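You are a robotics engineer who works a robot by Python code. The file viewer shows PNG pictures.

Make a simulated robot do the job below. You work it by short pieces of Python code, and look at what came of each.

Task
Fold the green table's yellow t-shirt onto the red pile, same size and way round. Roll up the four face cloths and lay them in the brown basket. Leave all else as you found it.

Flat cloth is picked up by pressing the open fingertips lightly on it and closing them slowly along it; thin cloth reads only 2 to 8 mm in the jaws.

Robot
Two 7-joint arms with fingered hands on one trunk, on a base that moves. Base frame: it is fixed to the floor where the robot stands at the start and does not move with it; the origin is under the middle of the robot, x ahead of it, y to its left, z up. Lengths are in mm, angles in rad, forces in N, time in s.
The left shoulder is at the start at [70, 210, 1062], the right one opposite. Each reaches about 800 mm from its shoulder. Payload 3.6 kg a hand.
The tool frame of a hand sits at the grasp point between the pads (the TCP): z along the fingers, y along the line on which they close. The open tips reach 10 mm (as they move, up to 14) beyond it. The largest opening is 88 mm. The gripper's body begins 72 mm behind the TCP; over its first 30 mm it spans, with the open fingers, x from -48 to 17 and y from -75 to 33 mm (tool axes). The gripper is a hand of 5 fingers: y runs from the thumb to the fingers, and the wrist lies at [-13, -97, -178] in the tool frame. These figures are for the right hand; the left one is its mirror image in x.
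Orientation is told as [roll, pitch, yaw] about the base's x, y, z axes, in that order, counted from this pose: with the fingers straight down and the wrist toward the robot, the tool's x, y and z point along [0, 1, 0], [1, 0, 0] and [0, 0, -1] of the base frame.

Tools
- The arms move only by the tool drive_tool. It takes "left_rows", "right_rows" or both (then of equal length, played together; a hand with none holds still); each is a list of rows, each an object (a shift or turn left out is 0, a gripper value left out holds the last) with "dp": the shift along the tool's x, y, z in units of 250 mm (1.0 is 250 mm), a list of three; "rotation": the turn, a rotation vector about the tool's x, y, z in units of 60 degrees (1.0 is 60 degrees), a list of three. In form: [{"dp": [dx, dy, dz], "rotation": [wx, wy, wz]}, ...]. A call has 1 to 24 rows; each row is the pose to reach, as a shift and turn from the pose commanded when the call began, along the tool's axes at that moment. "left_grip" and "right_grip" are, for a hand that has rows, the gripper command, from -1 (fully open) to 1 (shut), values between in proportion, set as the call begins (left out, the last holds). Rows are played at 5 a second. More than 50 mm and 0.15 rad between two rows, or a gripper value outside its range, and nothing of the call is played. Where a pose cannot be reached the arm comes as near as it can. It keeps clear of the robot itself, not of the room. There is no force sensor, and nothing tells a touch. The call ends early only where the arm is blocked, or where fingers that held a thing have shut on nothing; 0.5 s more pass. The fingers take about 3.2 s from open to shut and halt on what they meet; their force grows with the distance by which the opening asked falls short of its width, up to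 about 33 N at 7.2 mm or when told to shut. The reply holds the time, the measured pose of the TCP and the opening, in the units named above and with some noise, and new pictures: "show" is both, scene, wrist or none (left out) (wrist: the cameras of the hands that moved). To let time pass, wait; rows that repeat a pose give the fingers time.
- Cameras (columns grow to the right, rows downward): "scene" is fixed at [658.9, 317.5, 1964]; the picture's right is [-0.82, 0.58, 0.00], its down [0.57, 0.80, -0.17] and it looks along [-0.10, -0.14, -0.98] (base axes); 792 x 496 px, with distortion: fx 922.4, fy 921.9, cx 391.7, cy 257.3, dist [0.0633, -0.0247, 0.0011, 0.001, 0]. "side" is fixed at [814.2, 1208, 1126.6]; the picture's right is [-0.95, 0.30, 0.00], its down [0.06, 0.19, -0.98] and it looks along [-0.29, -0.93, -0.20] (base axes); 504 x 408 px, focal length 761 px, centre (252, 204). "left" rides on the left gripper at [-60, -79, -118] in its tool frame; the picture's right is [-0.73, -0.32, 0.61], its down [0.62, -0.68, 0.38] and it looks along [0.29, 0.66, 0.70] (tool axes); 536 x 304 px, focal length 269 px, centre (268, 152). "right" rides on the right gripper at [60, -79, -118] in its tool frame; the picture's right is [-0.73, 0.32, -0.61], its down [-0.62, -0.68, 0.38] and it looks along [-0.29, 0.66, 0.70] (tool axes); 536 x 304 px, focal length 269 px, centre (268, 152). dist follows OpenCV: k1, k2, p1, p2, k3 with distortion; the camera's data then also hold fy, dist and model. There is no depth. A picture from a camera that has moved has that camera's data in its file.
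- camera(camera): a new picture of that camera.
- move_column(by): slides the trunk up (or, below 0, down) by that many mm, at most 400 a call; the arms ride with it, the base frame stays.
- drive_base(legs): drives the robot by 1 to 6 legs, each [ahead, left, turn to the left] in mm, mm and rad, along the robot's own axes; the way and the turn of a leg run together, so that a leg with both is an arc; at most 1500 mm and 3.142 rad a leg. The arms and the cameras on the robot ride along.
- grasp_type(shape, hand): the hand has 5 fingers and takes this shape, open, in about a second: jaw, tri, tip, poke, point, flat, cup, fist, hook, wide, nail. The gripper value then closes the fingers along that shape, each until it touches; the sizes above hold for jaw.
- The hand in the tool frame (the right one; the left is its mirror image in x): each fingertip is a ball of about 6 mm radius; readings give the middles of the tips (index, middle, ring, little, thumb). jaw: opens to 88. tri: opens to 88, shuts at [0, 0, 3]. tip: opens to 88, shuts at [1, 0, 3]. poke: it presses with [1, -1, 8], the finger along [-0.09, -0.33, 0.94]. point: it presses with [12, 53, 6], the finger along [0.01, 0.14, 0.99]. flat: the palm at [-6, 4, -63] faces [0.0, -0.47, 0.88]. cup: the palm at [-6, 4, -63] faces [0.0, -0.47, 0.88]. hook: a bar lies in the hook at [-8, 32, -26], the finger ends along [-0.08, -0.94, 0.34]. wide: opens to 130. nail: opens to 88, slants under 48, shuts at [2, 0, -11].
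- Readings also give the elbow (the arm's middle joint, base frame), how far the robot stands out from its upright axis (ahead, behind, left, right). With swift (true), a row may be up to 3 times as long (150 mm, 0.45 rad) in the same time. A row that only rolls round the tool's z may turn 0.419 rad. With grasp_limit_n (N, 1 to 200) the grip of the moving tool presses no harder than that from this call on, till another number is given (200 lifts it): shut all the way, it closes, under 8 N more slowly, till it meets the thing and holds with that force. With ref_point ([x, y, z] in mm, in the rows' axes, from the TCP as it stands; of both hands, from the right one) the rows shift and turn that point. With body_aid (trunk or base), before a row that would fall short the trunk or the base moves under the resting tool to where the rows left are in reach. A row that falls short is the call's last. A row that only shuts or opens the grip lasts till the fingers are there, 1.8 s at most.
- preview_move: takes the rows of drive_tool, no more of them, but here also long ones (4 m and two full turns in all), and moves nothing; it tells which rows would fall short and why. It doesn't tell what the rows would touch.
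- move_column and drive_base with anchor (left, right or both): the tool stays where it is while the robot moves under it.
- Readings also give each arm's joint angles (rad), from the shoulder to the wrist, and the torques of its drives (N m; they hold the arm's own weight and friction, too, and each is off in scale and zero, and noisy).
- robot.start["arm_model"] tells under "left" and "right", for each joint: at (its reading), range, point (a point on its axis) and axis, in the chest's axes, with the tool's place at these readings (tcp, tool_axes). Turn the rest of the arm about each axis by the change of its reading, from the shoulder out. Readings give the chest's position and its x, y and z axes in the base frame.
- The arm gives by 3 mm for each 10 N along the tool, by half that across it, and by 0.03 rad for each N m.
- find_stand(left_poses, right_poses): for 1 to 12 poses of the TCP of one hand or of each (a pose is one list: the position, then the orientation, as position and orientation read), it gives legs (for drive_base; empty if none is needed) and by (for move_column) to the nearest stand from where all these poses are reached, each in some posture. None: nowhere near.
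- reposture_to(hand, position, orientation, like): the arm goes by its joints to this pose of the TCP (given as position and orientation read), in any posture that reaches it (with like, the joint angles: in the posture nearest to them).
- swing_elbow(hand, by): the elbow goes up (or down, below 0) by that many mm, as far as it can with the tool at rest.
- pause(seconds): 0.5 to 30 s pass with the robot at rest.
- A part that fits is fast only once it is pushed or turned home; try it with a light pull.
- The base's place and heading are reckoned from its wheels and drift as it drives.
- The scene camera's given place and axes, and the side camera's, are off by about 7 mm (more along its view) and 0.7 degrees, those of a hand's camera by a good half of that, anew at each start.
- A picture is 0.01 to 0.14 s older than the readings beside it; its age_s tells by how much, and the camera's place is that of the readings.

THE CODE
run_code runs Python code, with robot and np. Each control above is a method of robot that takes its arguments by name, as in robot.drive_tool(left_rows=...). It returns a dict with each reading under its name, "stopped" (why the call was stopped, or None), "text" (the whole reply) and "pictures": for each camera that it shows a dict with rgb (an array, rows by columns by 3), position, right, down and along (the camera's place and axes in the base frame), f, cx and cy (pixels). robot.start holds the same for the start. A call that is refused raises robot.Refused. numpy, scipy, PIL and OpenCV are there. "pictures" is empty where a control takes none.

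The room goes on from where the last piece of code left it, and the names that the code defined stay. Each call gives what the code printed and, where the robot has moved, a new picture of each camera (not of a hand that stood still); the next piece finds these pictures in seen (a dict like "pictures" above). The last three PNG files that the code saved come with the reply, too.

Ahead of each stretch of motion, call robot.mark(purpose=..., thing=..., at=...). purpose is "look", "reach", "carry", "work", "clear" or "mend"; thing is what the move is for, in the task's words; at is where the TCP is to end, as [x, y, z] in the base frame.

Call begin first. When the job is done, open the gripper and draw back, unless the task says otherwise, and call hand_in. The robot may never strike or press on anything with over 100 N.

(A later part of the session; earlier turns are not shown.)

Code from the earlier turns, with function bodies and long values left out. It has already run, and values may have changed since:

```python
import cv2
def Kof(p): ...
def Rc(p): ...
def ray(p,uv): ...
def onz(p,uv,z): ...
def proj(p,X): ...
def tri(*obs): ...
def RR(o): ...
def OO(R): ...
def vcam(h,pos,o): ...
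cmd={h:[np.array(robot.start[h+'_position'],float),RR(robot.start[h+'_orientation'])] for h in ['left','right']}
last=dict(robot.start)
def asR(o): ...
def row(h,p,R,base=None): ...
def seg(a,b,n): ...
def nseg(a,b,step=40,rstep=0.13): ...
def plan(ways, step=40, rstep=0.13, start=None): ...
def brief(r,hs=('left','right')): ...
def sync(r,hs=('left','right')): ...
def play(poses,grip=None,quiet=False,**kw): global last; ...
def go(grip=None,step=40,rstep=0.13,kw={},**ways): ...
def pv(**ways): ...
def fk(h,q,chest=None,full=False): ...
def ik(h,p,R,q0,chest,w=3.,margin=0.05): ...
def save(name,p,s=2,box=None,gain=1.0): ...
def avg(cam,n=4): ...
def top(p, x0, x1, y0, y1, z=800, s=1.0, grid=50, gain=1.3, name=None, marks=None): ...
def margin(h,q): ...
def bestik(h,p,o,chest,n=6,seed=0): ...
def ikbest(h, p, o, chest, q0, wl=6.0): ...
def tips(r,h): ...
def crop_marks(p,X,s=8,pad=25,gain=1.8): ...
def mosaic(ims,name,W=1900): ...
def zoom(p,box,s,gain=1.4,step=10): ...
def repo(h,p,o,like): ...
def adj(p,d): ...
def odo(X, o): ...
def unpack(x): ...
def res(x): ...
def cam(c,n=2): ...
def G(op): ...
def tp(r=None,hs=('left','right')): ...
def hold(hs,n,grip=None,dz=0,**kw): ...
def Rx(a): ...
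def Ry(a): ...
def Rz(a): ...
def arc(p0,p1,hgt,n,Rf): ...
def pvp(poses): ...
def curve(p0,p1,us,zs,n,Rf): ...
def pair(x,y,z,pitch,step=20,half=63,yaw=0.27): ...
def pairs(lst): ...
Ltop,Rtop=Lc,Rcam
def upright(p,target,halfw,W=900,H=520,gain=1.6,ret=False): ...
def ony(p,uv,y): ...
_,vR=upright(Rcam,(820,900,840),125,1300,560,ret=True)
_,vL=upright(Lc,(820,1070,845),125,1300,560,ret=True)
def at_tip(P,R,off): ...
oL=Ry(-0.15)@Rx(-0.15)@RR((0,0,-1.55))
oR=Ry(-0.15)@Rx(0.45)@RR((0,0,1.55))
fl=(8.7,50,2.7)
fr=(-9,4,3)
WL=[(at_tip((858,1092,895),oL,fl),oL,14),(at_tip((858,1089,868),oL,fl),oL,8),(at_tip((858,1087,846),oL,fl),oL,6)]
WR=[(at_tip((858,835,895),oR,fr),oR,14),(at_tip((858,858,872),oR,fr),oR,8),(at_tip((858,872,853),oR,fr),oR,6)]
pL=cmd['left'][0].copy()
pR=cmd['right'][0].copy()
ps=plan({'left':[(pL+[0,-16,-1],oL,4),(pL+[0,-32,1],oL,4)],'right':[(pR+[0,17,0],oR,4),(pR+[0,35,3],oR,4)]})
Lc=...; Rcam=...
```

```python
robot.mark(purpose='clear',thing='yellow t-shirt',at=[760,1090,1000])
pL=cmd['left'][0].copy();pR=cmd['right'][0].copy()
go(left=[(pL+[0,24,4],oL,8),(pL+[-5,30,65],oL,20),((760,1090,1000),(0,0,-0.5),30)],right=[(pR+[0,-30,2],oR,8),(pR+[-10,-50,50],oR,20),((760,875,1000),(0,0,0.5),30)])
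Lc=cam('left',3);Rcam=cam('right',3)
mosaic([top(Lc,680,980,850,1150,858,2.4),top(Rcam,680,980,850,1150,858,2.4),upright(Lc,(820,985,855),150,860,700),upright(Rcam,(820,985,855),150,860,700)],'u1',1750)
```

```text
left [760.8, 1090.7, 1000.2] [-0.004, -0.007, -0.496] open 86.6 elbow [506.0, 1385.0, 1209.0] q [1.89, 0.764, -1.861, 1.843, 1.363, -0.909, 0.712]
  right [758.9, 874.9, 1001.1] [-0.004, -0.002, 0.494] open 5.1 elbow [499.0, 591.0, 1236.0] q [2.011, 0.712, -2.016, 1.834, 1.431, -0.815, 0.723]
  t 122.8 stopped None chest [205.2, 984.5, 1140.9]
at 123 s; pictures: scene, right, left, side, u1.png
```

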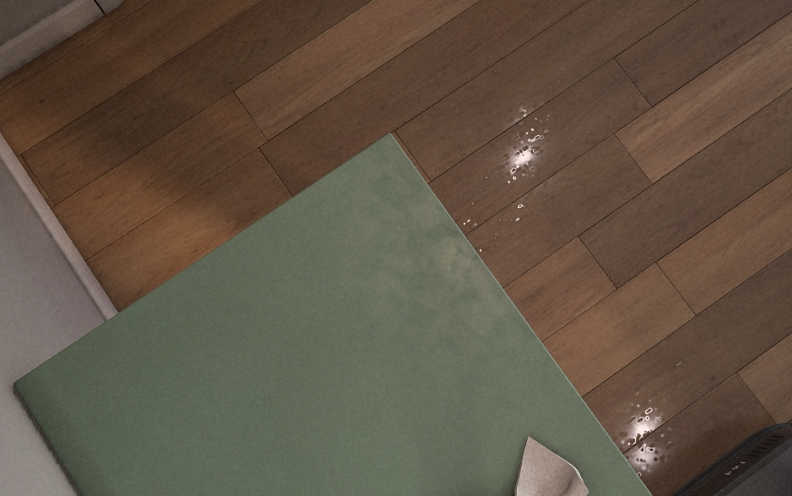

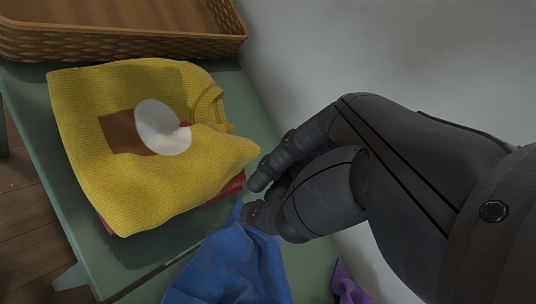

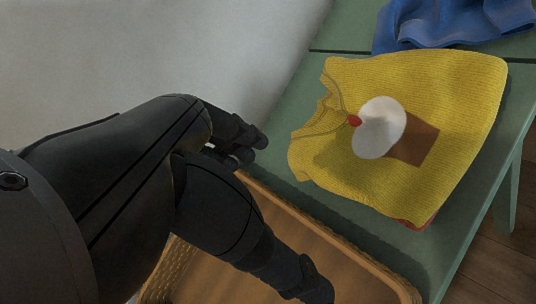

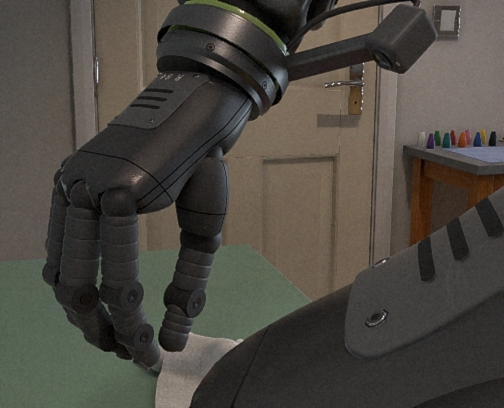

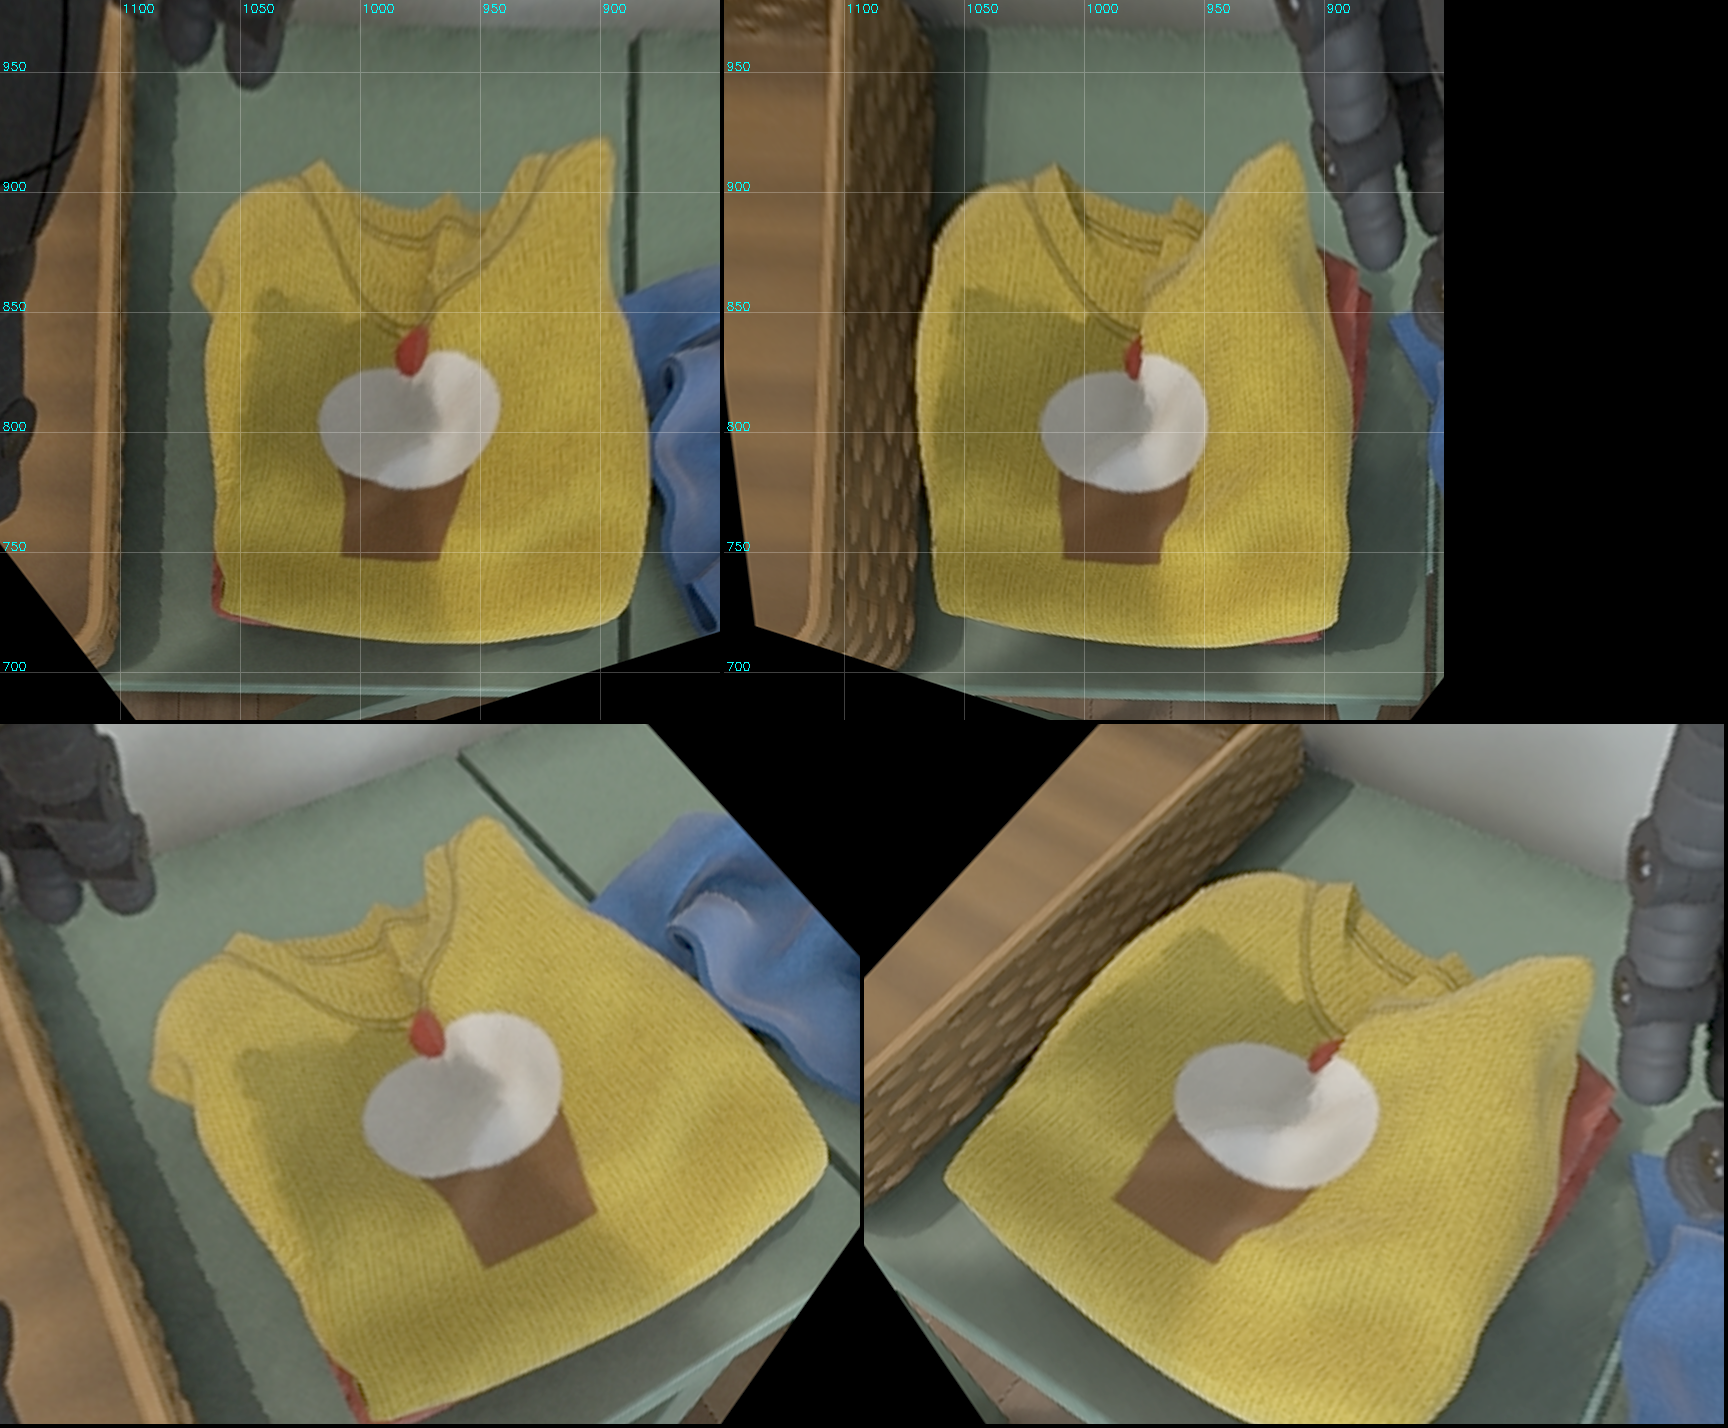

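```python
robot.mark(purpose='work',thing='yellow t-shirt, pat the shoulder flat',at=[830,930,800])
r=robot.grasp_type(shape='flat',hand='right');last.update(r);print(r['right_fingertips'],r['right_opening'],r['right_position'])
nF=np.array([0,-0.47,0.88]);nF/=np.linalg.norm(nF)
print(np.array(r['right_fingertips'])@nF, np.array([-6,4,-63])@nF)
```

```text
[[9.1, 76.4, -17.7], [-8.6, 85.1, -11.9], [-26.9, 77.7, -15.8], [-47.1, 60.8, -27.2], [38.2, 44.7, -39.4]] 80.7 [759.2, 874.9, 1000.7]
[-51.6 -50.6 -50.5 -52.6 -55.8] -57.455178691960114
at 124 s; pictures: scene, right, side
```

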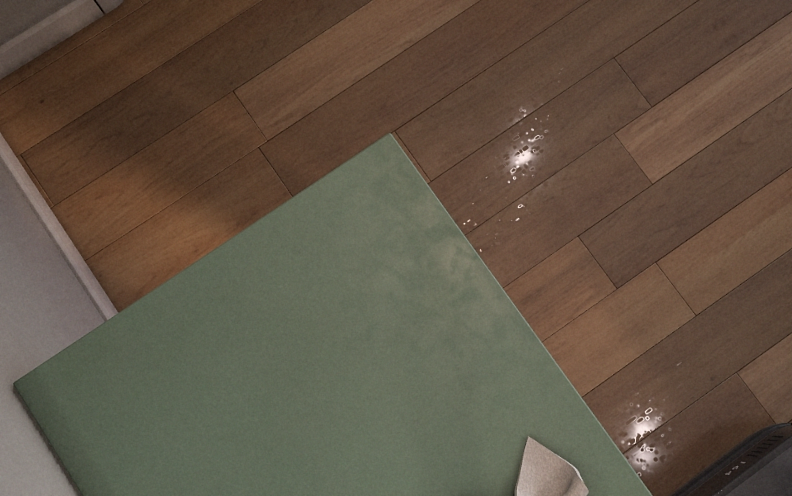

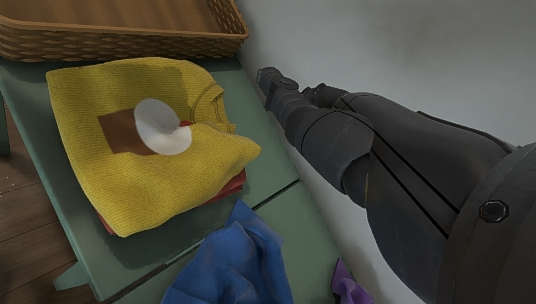

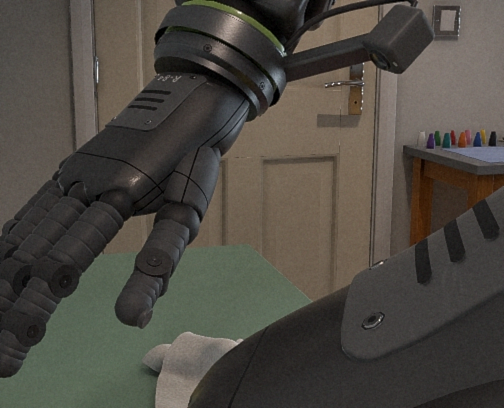

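```python
oF=RR((0,-0.44,0.15));ft=(-8.6,85.1,-11.9)
W=[(at_tip((912,936,905),oF,ft),oF,25),(at_tip((914,934,875),oF,ft),oF,10),(at_tip((914,925,851),oF,ft),oF,5)]
ps=plan({'right':W})
if pvp(ps):
    play(ps);tp(hs=['right'])
    A=cam('left',2)
    go(right=[(at_tip((912,925,880),oF,ft),oF,10),(at_tip((840,880,1000),RR((0,-0.1,0.4)),ft),RR((0,-0.1,0.4)),30)])
    Lc=cam('left',3);Rcam=cam('right',3)
    mosaic([top(Lc,680,980,850,1150,858,2.4),top(Rcam,680,980,850,1150,858,2.4),upright(A,(820,985,855),150,860,700),upright(Lc,(820,985,855),150,860,700)],'u1',1750)
```

```text
['every row is in reach']
  right [839.7, 923.3, 805.2] [-0.005, -0.436, 0.148] open 80.7 elbow [549.0, 665.0, 1068.0] q [1.356, 0.442, -1.963, 1.522, 0.061, -0.89, 1.819]
  t 127.7 stopped None chest [205.3, 984.9, 1139.6]
   right tool tips [[10.4, 81.2, -21.3], [-8.9, 89.5, -15.7], [-28.3, 82.8, -19.9], [-46.3, 61.0, -26.6], [34.3, 48.0, -40.6]] 
      z bottoms [852.8 851.3 852.3 849.3 856.1] tq [12.41, 0.42, 4.77, 0.46, -0.29, -0.08, -0.1]
  right [758.6, 856.2, 980.8] [0.0, -0.103, 0.4] open 80.7 elbow [486.0, 576.0, 1236.0] q [2.051, 0.768, -2.147, 1.944, 1.157, -0.712, 1.019]
  t 131.1 stopped None chest [205.4, 984.5, 1140.0]
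at 131 s; pictures: scene, right, side, u1.png
```

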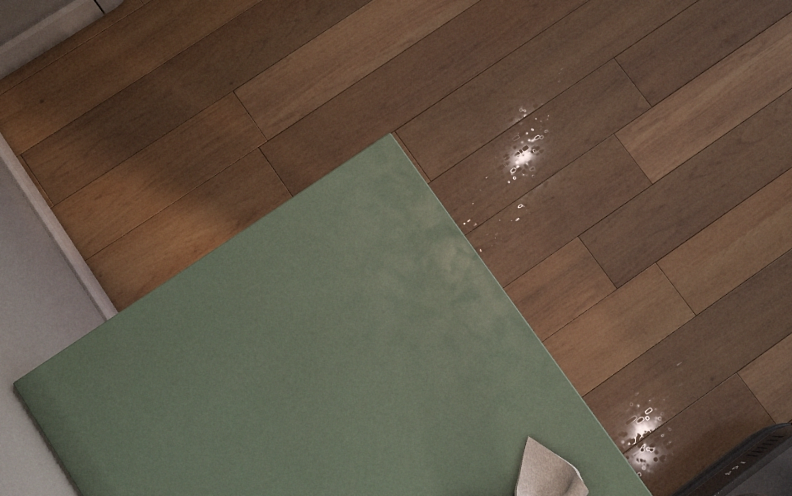

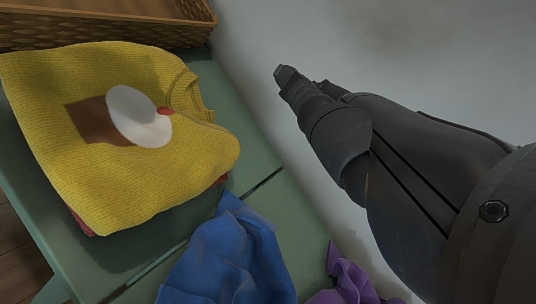

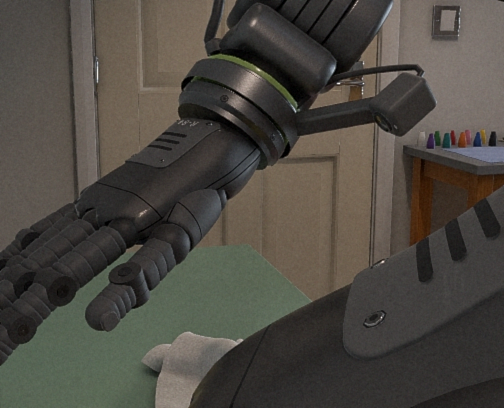

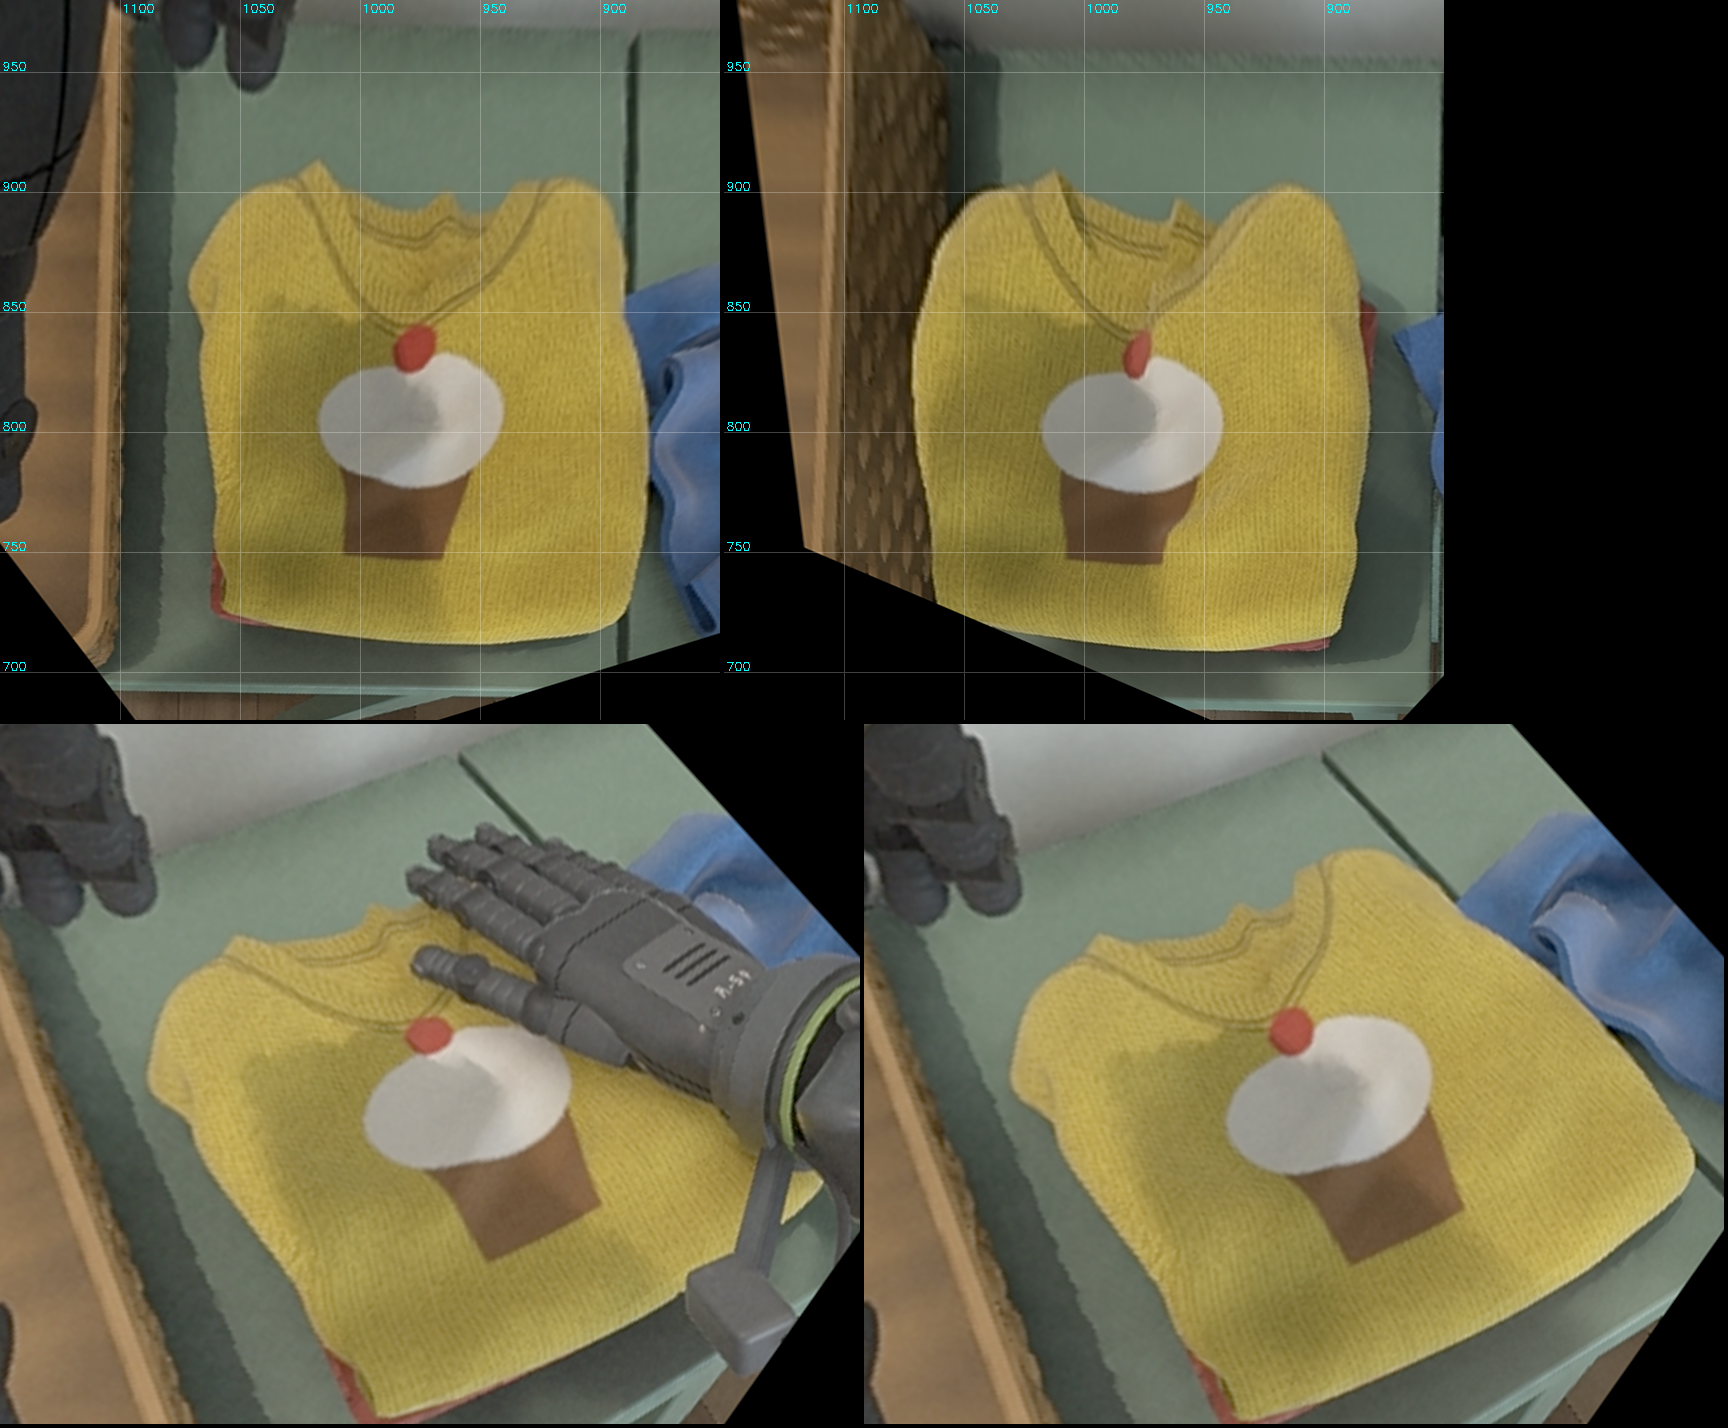

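```python
robot.mark(purpose='reach',thing='pink face cloth',at=[570,690,1010])
r=robot.grasp_type(shape='jaw',hand='right');last.update(r)
r=robot.drive_base(legs=[[-115,-225,0.015]]);last.update(r);sync(r);print(r['robot x, y, heading'],r['stopped'])
ps=plan({'left':[((560,860,1020),Ry(0.12)@RR((0,0,-0.35)),30)],'right':[((560,650,1020),Ry(0.12)@RR((0,0,0.35)),30)]})
if pvp(ps):
    play(ps,{'left':G(40),'right':G(40)})
    Lc=cam('left',3);Rcam=cam('right',3)
    mosaic([top(Lc,440,800,580,940,815,2.5),top(Rcam,440,800,580,940,815,2.5)],'u1')
```

```text
[85.5, 761.4, 0.006] None
['every row is in reach']
  left [559.5, 859.6, 1020.5] [-0.04, 0.112, -0.358] open 36.3 elbow [371.1, 1171.0, 1231.0] q [1.997, 0.791, -1.834, 2.093, 1.421, -1.119, 1.021]
  right [559.2, 649.2, 1020.0] [0.042, 0.115, 0.356] open 39.8 elbow [355.0, 353.0, 1271.0] q [2.22, 0.784, -2.101, 2.112, 1.503, -0.955, 1.016]
  t 136.0 stopped None chest [89.0, 760.2, 1140.5]
at 136 s; pictures: scene, right, left, side, u1.png
```

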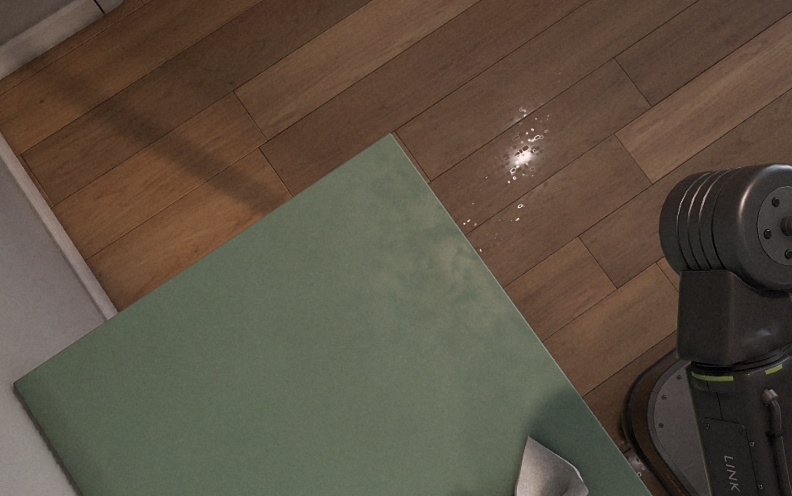

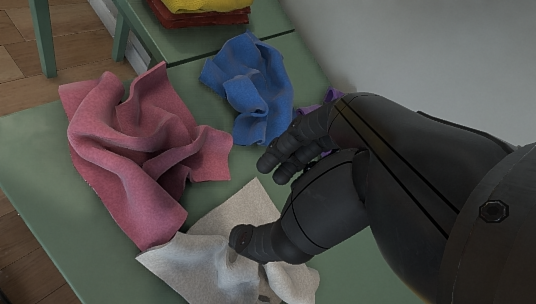

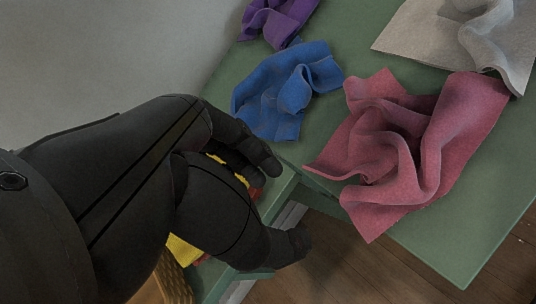

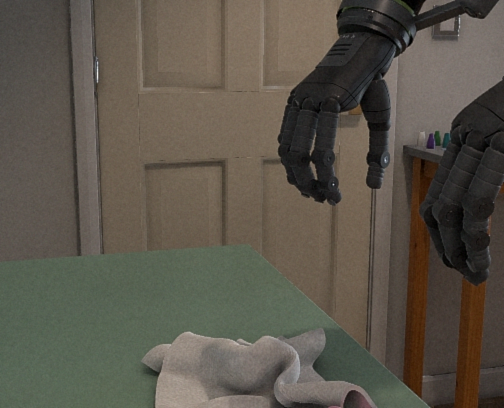

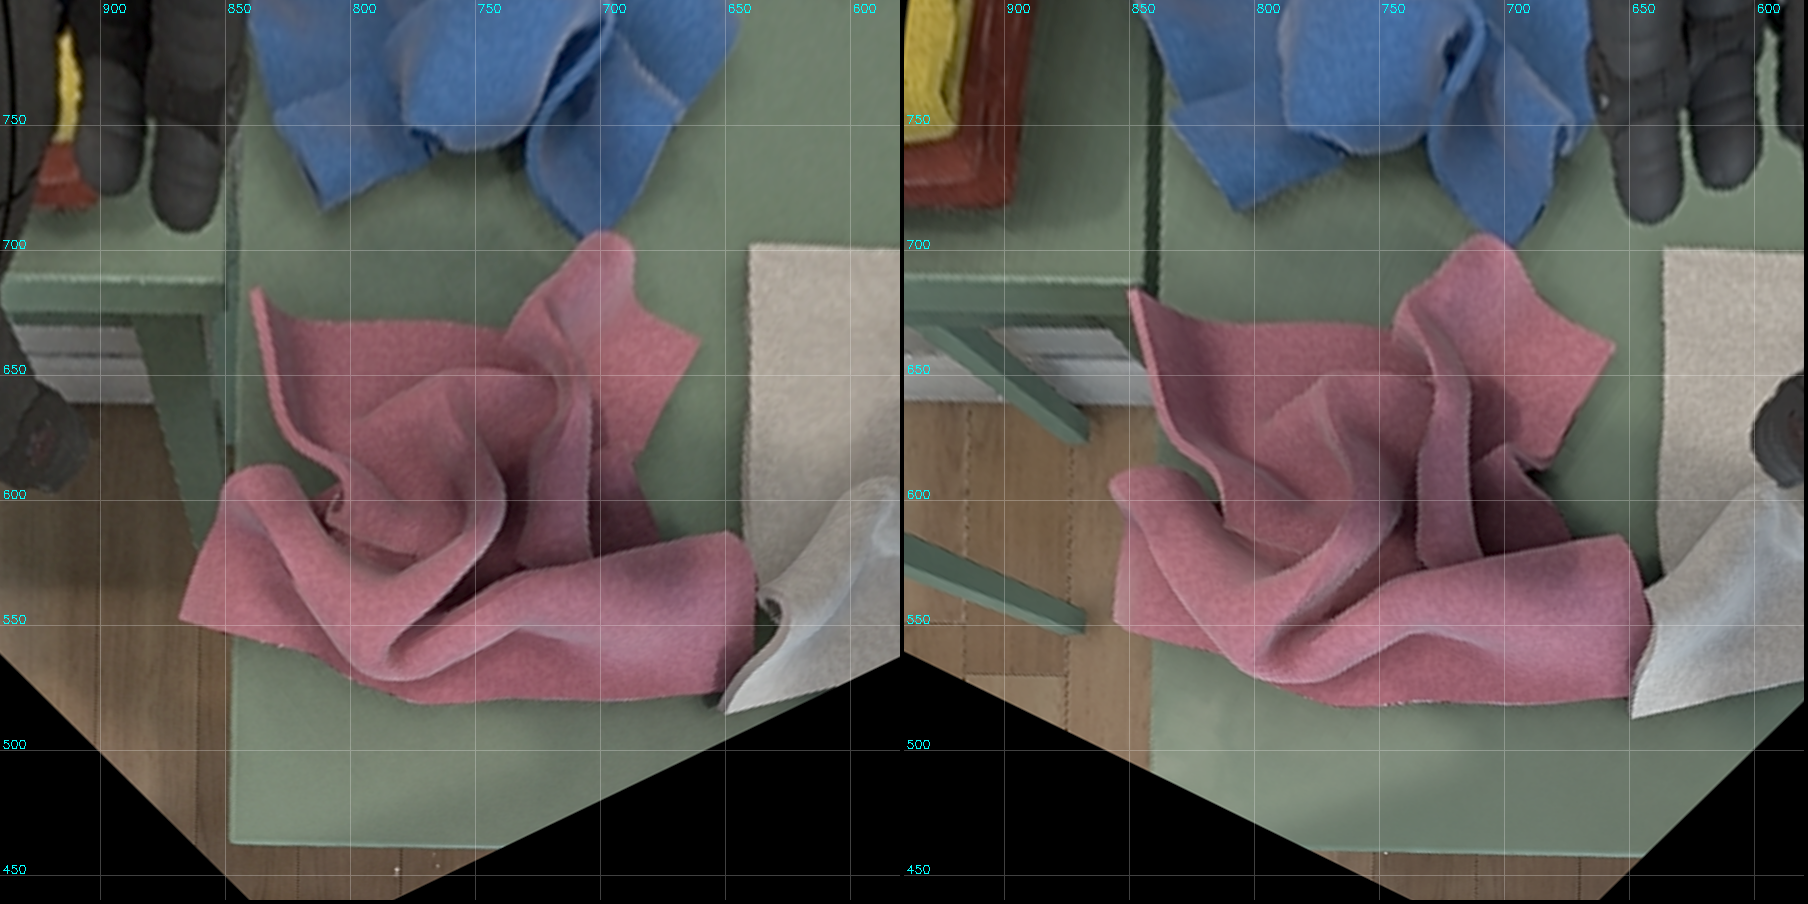

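```python
from scipy import ndimage as ndi
def hmap(views,x0,x1,y0,y1,zs=np.arange(798,880,2.),s=1.,win=9):
    cost=[];ims=[]
    for z in zs:
        T=[top(v,x0,x1,y0,y1,z,s,grid=0,gain=1.5).astype(np.float32) for v in views]
        F=[]
        for t in T:
            g=np.log(t+15);F.append(np.concatenate([3*(g-cv2.GaussianBlur(g,(0,0),4)),g-g.mean(2,keepdims=True)],2))
        c=sum(np.minimum(np.abs(F[i]-F[j]).sum(2),0.8) for i in range(len(F)) for j in range(i))
        cost.append(cv2.GaussianBlur(c,(0,0),win/3));ims.append(np.mean(T,0))
    C=np.array(cost)
    # semi-global smoothing
    A=np.zeros_like(C);P1,P2=0.02,0.25
    for ax in (1,2):
        for d in (1,-1):
            Cc=np.moveaxis(C,ax,0)[::d];Lr=np.zeros_like(Cc);Lr[0]=Cc[0]
            for i in range(1,len(Cc)):
                p=Lr[i-1];m=p.min(0);q=np.minimum(p,m+P2);q[1:]=np.minimum(q[1:],p[:-1]+P1);q[:-1]=np.minimum(q[:-1],p[1:]+P1);Lr[i]=Cc[i]+q-m
            A+=np.moveaxis(Lr[::d],0,ax)
    k=A.argmin(0);Z=zs[k];I=np.take_along_axis(np.array(ims),k[None,:,:,None],0)[0]
    return Z,I.astype(np.uint8)
def showh(Z,I,x0,x1,y0,y1,sc=2.5,step=20):
    I2=cv2.resize(I,None,fx=sc,fy=sc,interpolation=cv2.INTER_CUBIC);Cm=cv2.resize(cv2.applyColorMap(np.clip((Z-798)*3.5,0,255).astype(np.uint8),cv2.COLORMAP_TURBO)[:,:,::-1],None,fx=sc,fy=sc,interpolation=cv2.INTER_NEAREST).copy()
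    for x in range(int(np.ceil(x0/step))*step+step,x1,step):
        cv2.putText(I2,str(x),(0,int((x1-x)*sc)+4),0,0.4,(0,255,255),1);cv2.putText(Cm,str(x),(0,int((x1-x)*sc)+4),0,0.4,(0,255,255),1)
        for y in range(int(np.ceil(y0/step))*step+step,y1,step):
            c=(int((y1-y)*sc),int((x1-x)*sc));cv2.circle(I2,c,1,(0,255,255),-1)
            cv2.putText(Cm,str(int(Z[x1-x,y1-y]-800)),(c[0]-6,c[1]+4),0,0.38,(255,255,255),1)
    for y in range(int(np.ceil(y0/step))*step+step,y1,step):
        cv2.putText(I2,str(y),(int((y1-y)*sc)-12,10),0,0.4,(0,255,255),1);cv2.putText(Cm,str(y),(int((y1-y)*sc)-12,10),0,0.4,(0,255,255),1)
    return [I2,Cm]
Lp,Rp=Lc,Rcam
box=(480,740,600,900)
Z,I=hmap([Lp,Rp],*box);mosaic(showh(Z,I,*box,3),'u1')
def tt(a,b,z=815,A=None,B=None):
    A=A or Lp;B=B or Rp
    return tri((A,proj(A,(a[0],a[1],z))[0]),(B,proj(B,(b[0],b[1],z))[0]))[0]
print('P1',tt((553,868),(552,856)),'P2',tt((523,653),(522,650)),'P3',tt((664,660),(662,656)),'P4',tt((684,838),(684,849)),'tab',tt((463,848),(462,841)))
```

```text
P1 [558.9 871.  787. ] P2 [523.4 649.5 808.3] P3 [668.2 655.4 805.6] P4 [670.3 837.7 837.2] tab [461.9 848.8 799.1]
at 136 s; pictures: u1.png
```

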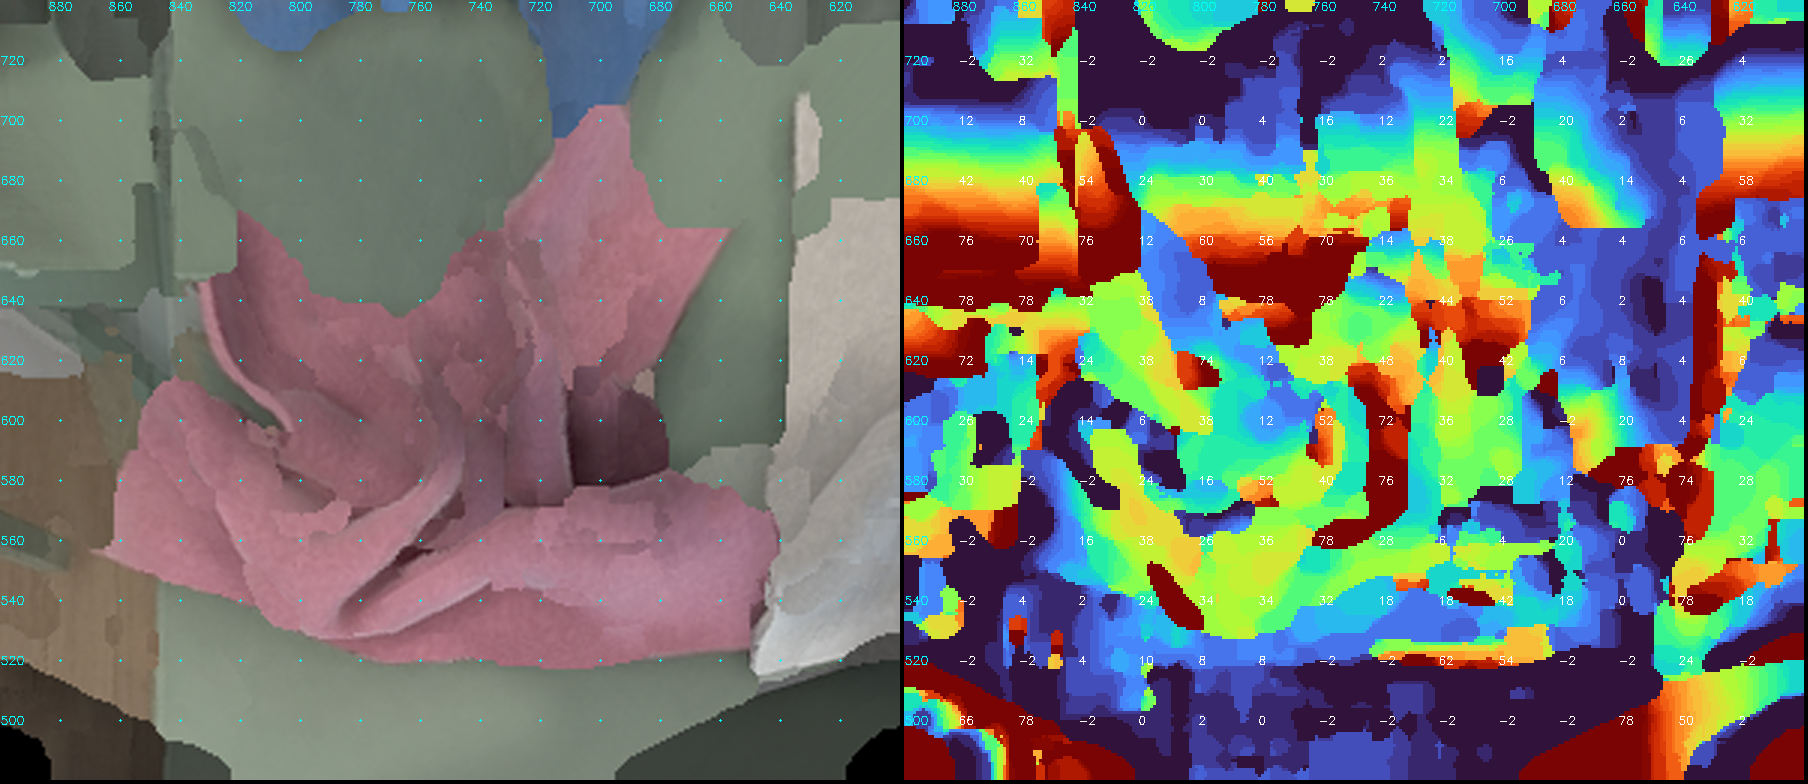

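```python
oL=RR((0,0,-0.15));oR=RR((0,0,0.15))
ps=plan({'left':[((553,838,865),oL,30)],'right':[((535,684,865),oR,30)]})
if pvp(ps):
    robot.mark(purpose='reach',thing='pink face cloth, near edge',at=[562,838,812])
    play(ps,{'left':G(22),'right':G(22)})
    Lc=cam('left',3);Rcam=cam('right',3)
    mosaic([top(Lc,480,680,620,900,804,3.2,grid=20),top(Rcam,480,680,620,900,804,3.2,grid=20),upright(Lc,(560,810,810),90,890,600),upright(Rcam,(545,720,810),90,890,600)],'u1')
```

```text
['every row is in reach']
  left [552.6, 837.7, 865.2] [0.002, -0.002, -0.148] open 21.1 elbow [417.1, 1133.0, 1154.0] q [1.672, 0.63, -2.025, 2.161, 0.712, -1.169, 1.66]
  right [537.3, 683.5, 864.0] [0.0, 0.002, 0.15] open 19.5 elbow [424.0, 403.0, 1189.0] q [1.817, 0.583, -2.199, 2.224, 0.7, -1.11, 1.824]
  t 138.6 stopped None chest [89.5, 760.3, 1140.0]
at 139 s; pictures: scene, right, left, side, u1.png
```

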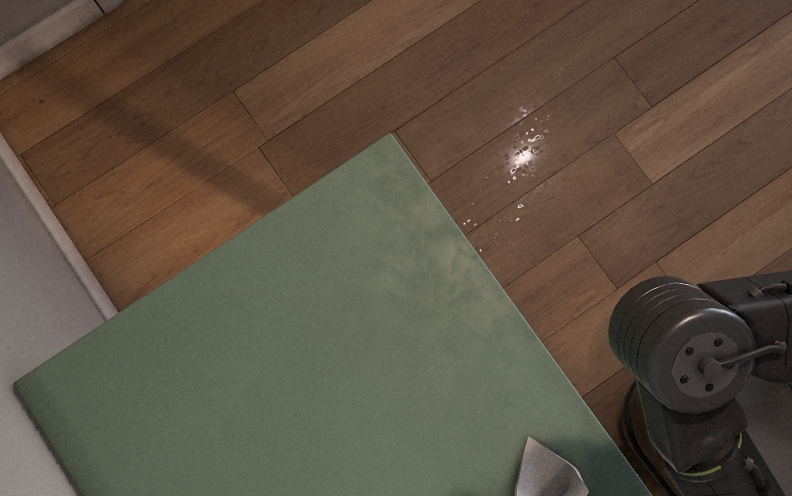

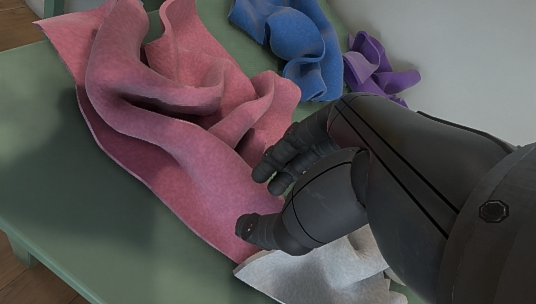

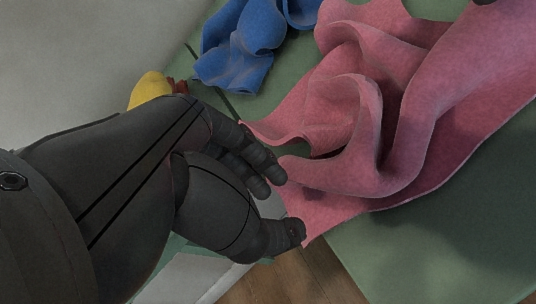

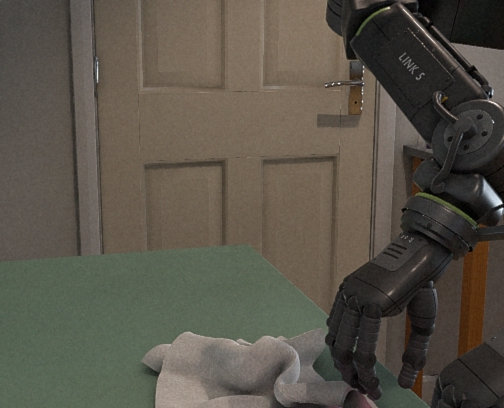

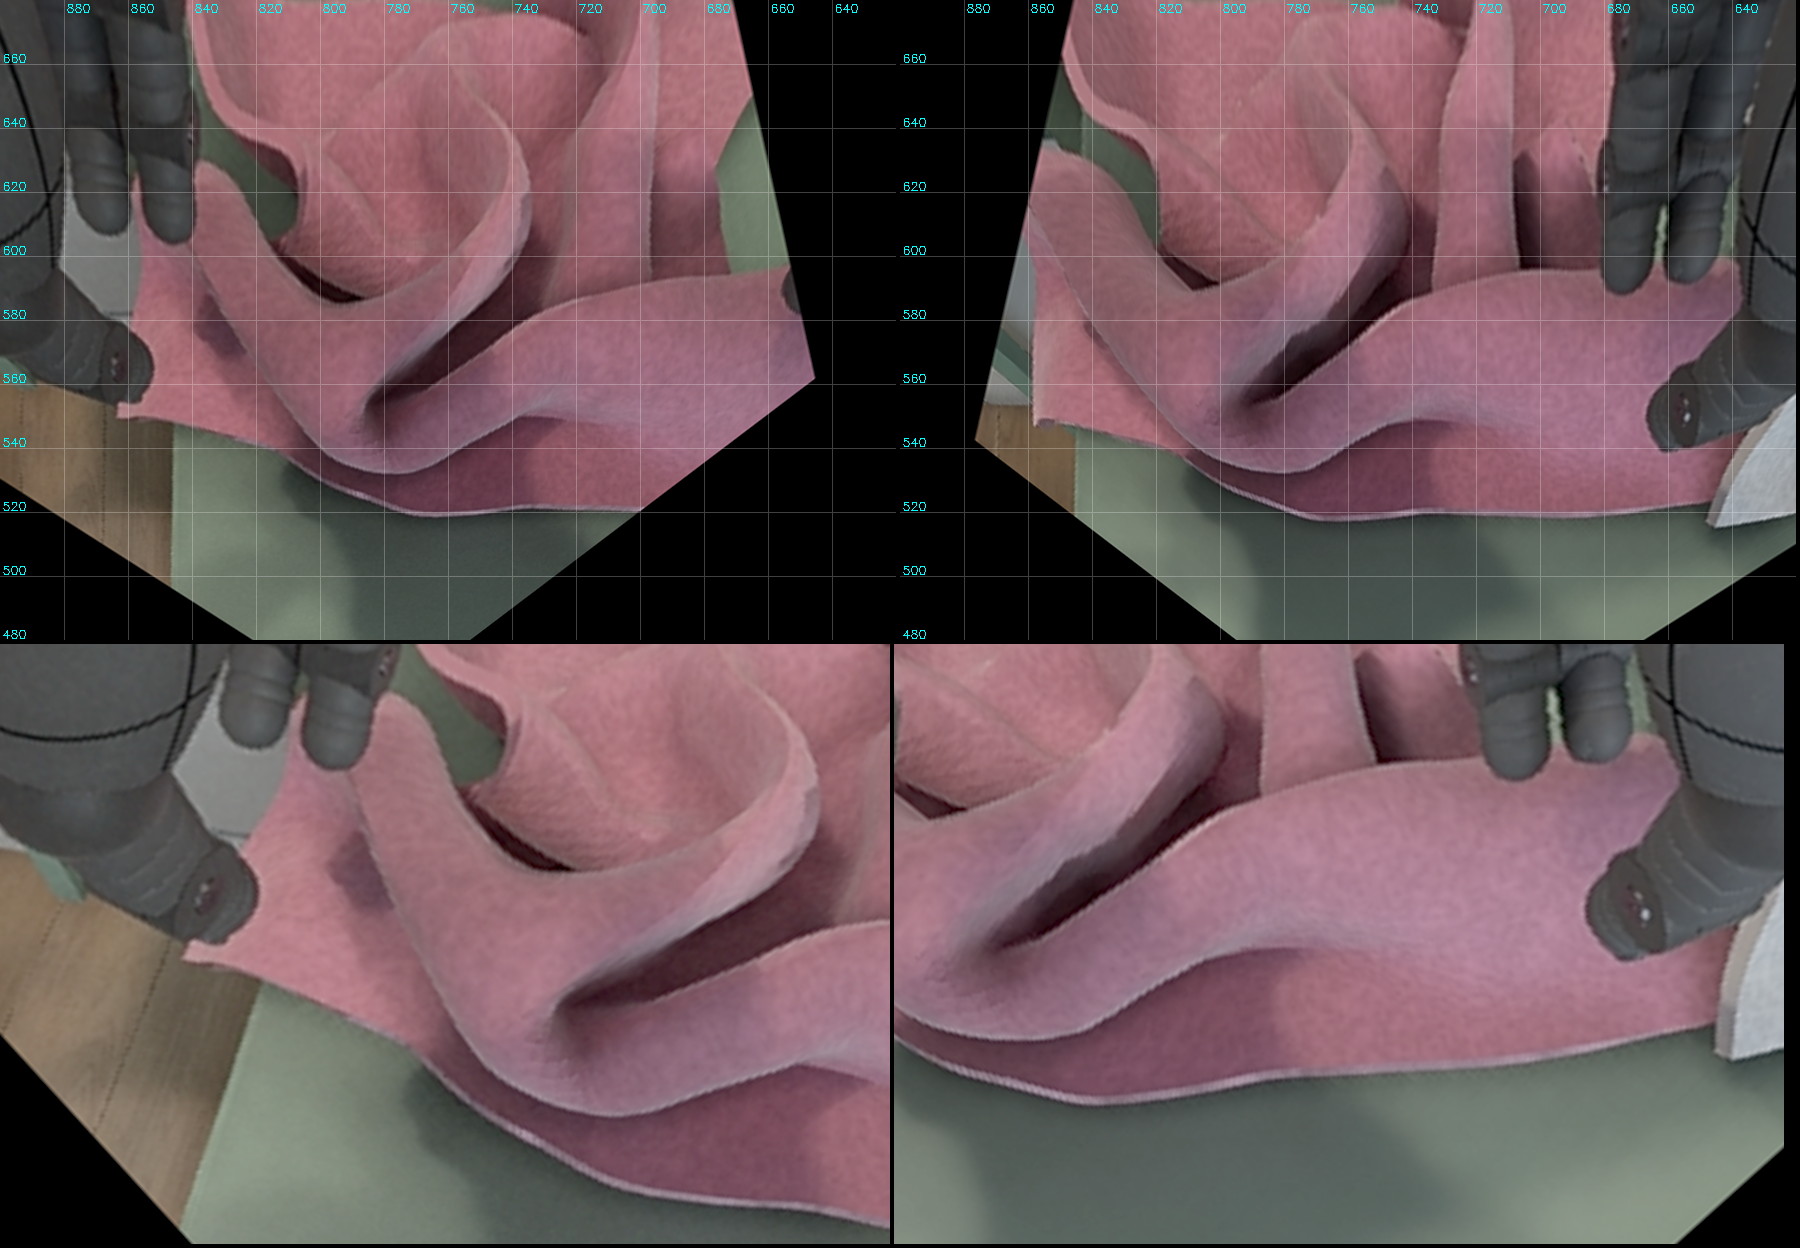

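```python
def thumb(op): return np.array([0,-(op/2+6),2.3])
def pose_thumb(P,pitch,yaw,op):
    R=RR((0,pitch,yaw));return (at_tip(P,R,thumb(op)),R)
TL=np.array([546,836,808.0]);TR=np.array([521,681,808.0])
a=pose_thumb(TL+[-3,0,25],-0.2,-0.2,12);b=pose_thumb(TL,-0.2,-0.2,12);c=pose_thumb(TR+[-3,0,25],-0.2,0.1,12);d=pose_thumb(TR,-0.2,0.1,12)
ps=plan({'left':[a+(15,),b+(6,)],'right':[c+(15,),d+(6,)]})
if pvp(ps):
    play(ps,{'left':G(13),'right':G(13)});tp()
    ops=[13,17,22,28,33,38,40,40]
    ps={'left':[pose_thumb(TL,-0.2,-0.2,o) for o in ops],'right':[pose_thumb(TR,-0.2,0.1,o) for o in ops]}
    for p_ in (-0.13,-0.06,0.0):
        ps['left'].append(pose_thumb(TL-[0,0,0.5],p_,-0.2,40));ps['right'].append(pose_thumb(TR-[0,0,0.5],p_,0.1,40))
    play(ps,{'left':G(40),'right':G(40)});tp()
    Lc=cam('left',2);Rcam=cam('right',2)
    mosaic([upright(Lc,(565,810,810),80,890,600),upright(Rcam,(545,705,810),80,890,600)],'u1')
```

```text
['every row is in reach']
  left [556.2, 833.6, 814.3] [0.0, -0.204, -0.202] open 12.9 elbow [415.0, 1132.0, 1104.0] q [1.489, 0.623, -2.105, 2.142, 0.234, -1.176, 1.822]
  right [533.8, 682.3, 814.1] [0.003, -0.202, 0.103] open 13.7 elbow [434.0, 415.0, 1133.0] q [1.614, 0.536, -2.281, 2.224, 0.255, -1.302, 2.082]
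  t 140.6 stopped None chest [88.1, 760.5, 1140.3]
   left tool tips [[-4.6, 12.7, 3.3], [8.1, 12.5, 2.8], [23.7, 13.5, 0.2], [36.0, 13.9, -10.1], [-0.3, -14.0, 2.2]] 
      z bottoms [807.6 808.1 810.8 821.  803.3] tq [10.52, 0.66, 4.02, 0.47, -0.2, 0.02, -0.1]
   right tool tips [[4.8, 13.6, 3.1], [-8.8, 12.2, 2.4], [-22.8, 12.6, 0.6], [-34.8, 13.1, -9.9], [0.2, -12.3, 1.9]] 
      z bottoms [807.8 808.2 810.  820.3 803.8] tq [8.97, -0.25, 3.02, 0.89, 0.13, 0.1, -0.08]
  left [571.2, 830.6, 813.6] [-0.003, -0.007, -0.202] open 40.6 elbow [427.0, 1116.0, 1130.0] q [1.587, 0.564, -2.1, 2.005, 0.6, -1.025, 1.662]
  right [549.8, 683.9, 814.6] [0.002, -0.021, 0.103] open 38.2 elbow [435.0, 417.0, 1152.0] q [1.677, 0.532, -2.229, 2.107, 0.56, -1.11, 1.909]
  t 143.9 stopped None chest [86.9, 760.5, 1140.0]
   left tool tips [[-4.3, 25.7, 3.4], [10.0, 26.1, 3.1], [23.3, 26.1, 0.5], [35.0, 27.7, -9.6], [-0.1, -25.5, 1.7]] 
      z bottoms [804.4 804.7 807.2 817.3 805.7] tq [9.79, -0.74, 2.56, 0.31, 0.45, 0.27, -0.15]
   right tool tips [[5.2, 26.5, 3.0], [-8.7, 24.7, 3.5], [-21.9, 26.0, -0.1], [-36.0, 28.8, -9.6], [-0.1, -25.2, 3.3]] 
      z bottoms [806.2 805.6 809.2 818.7 804.8] tq [5.39, -0.18, 0.82, 0.95, 0.96, 0.49, -0.07]
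at 144 s; pictures: scene, right, left, side, u1.png
```

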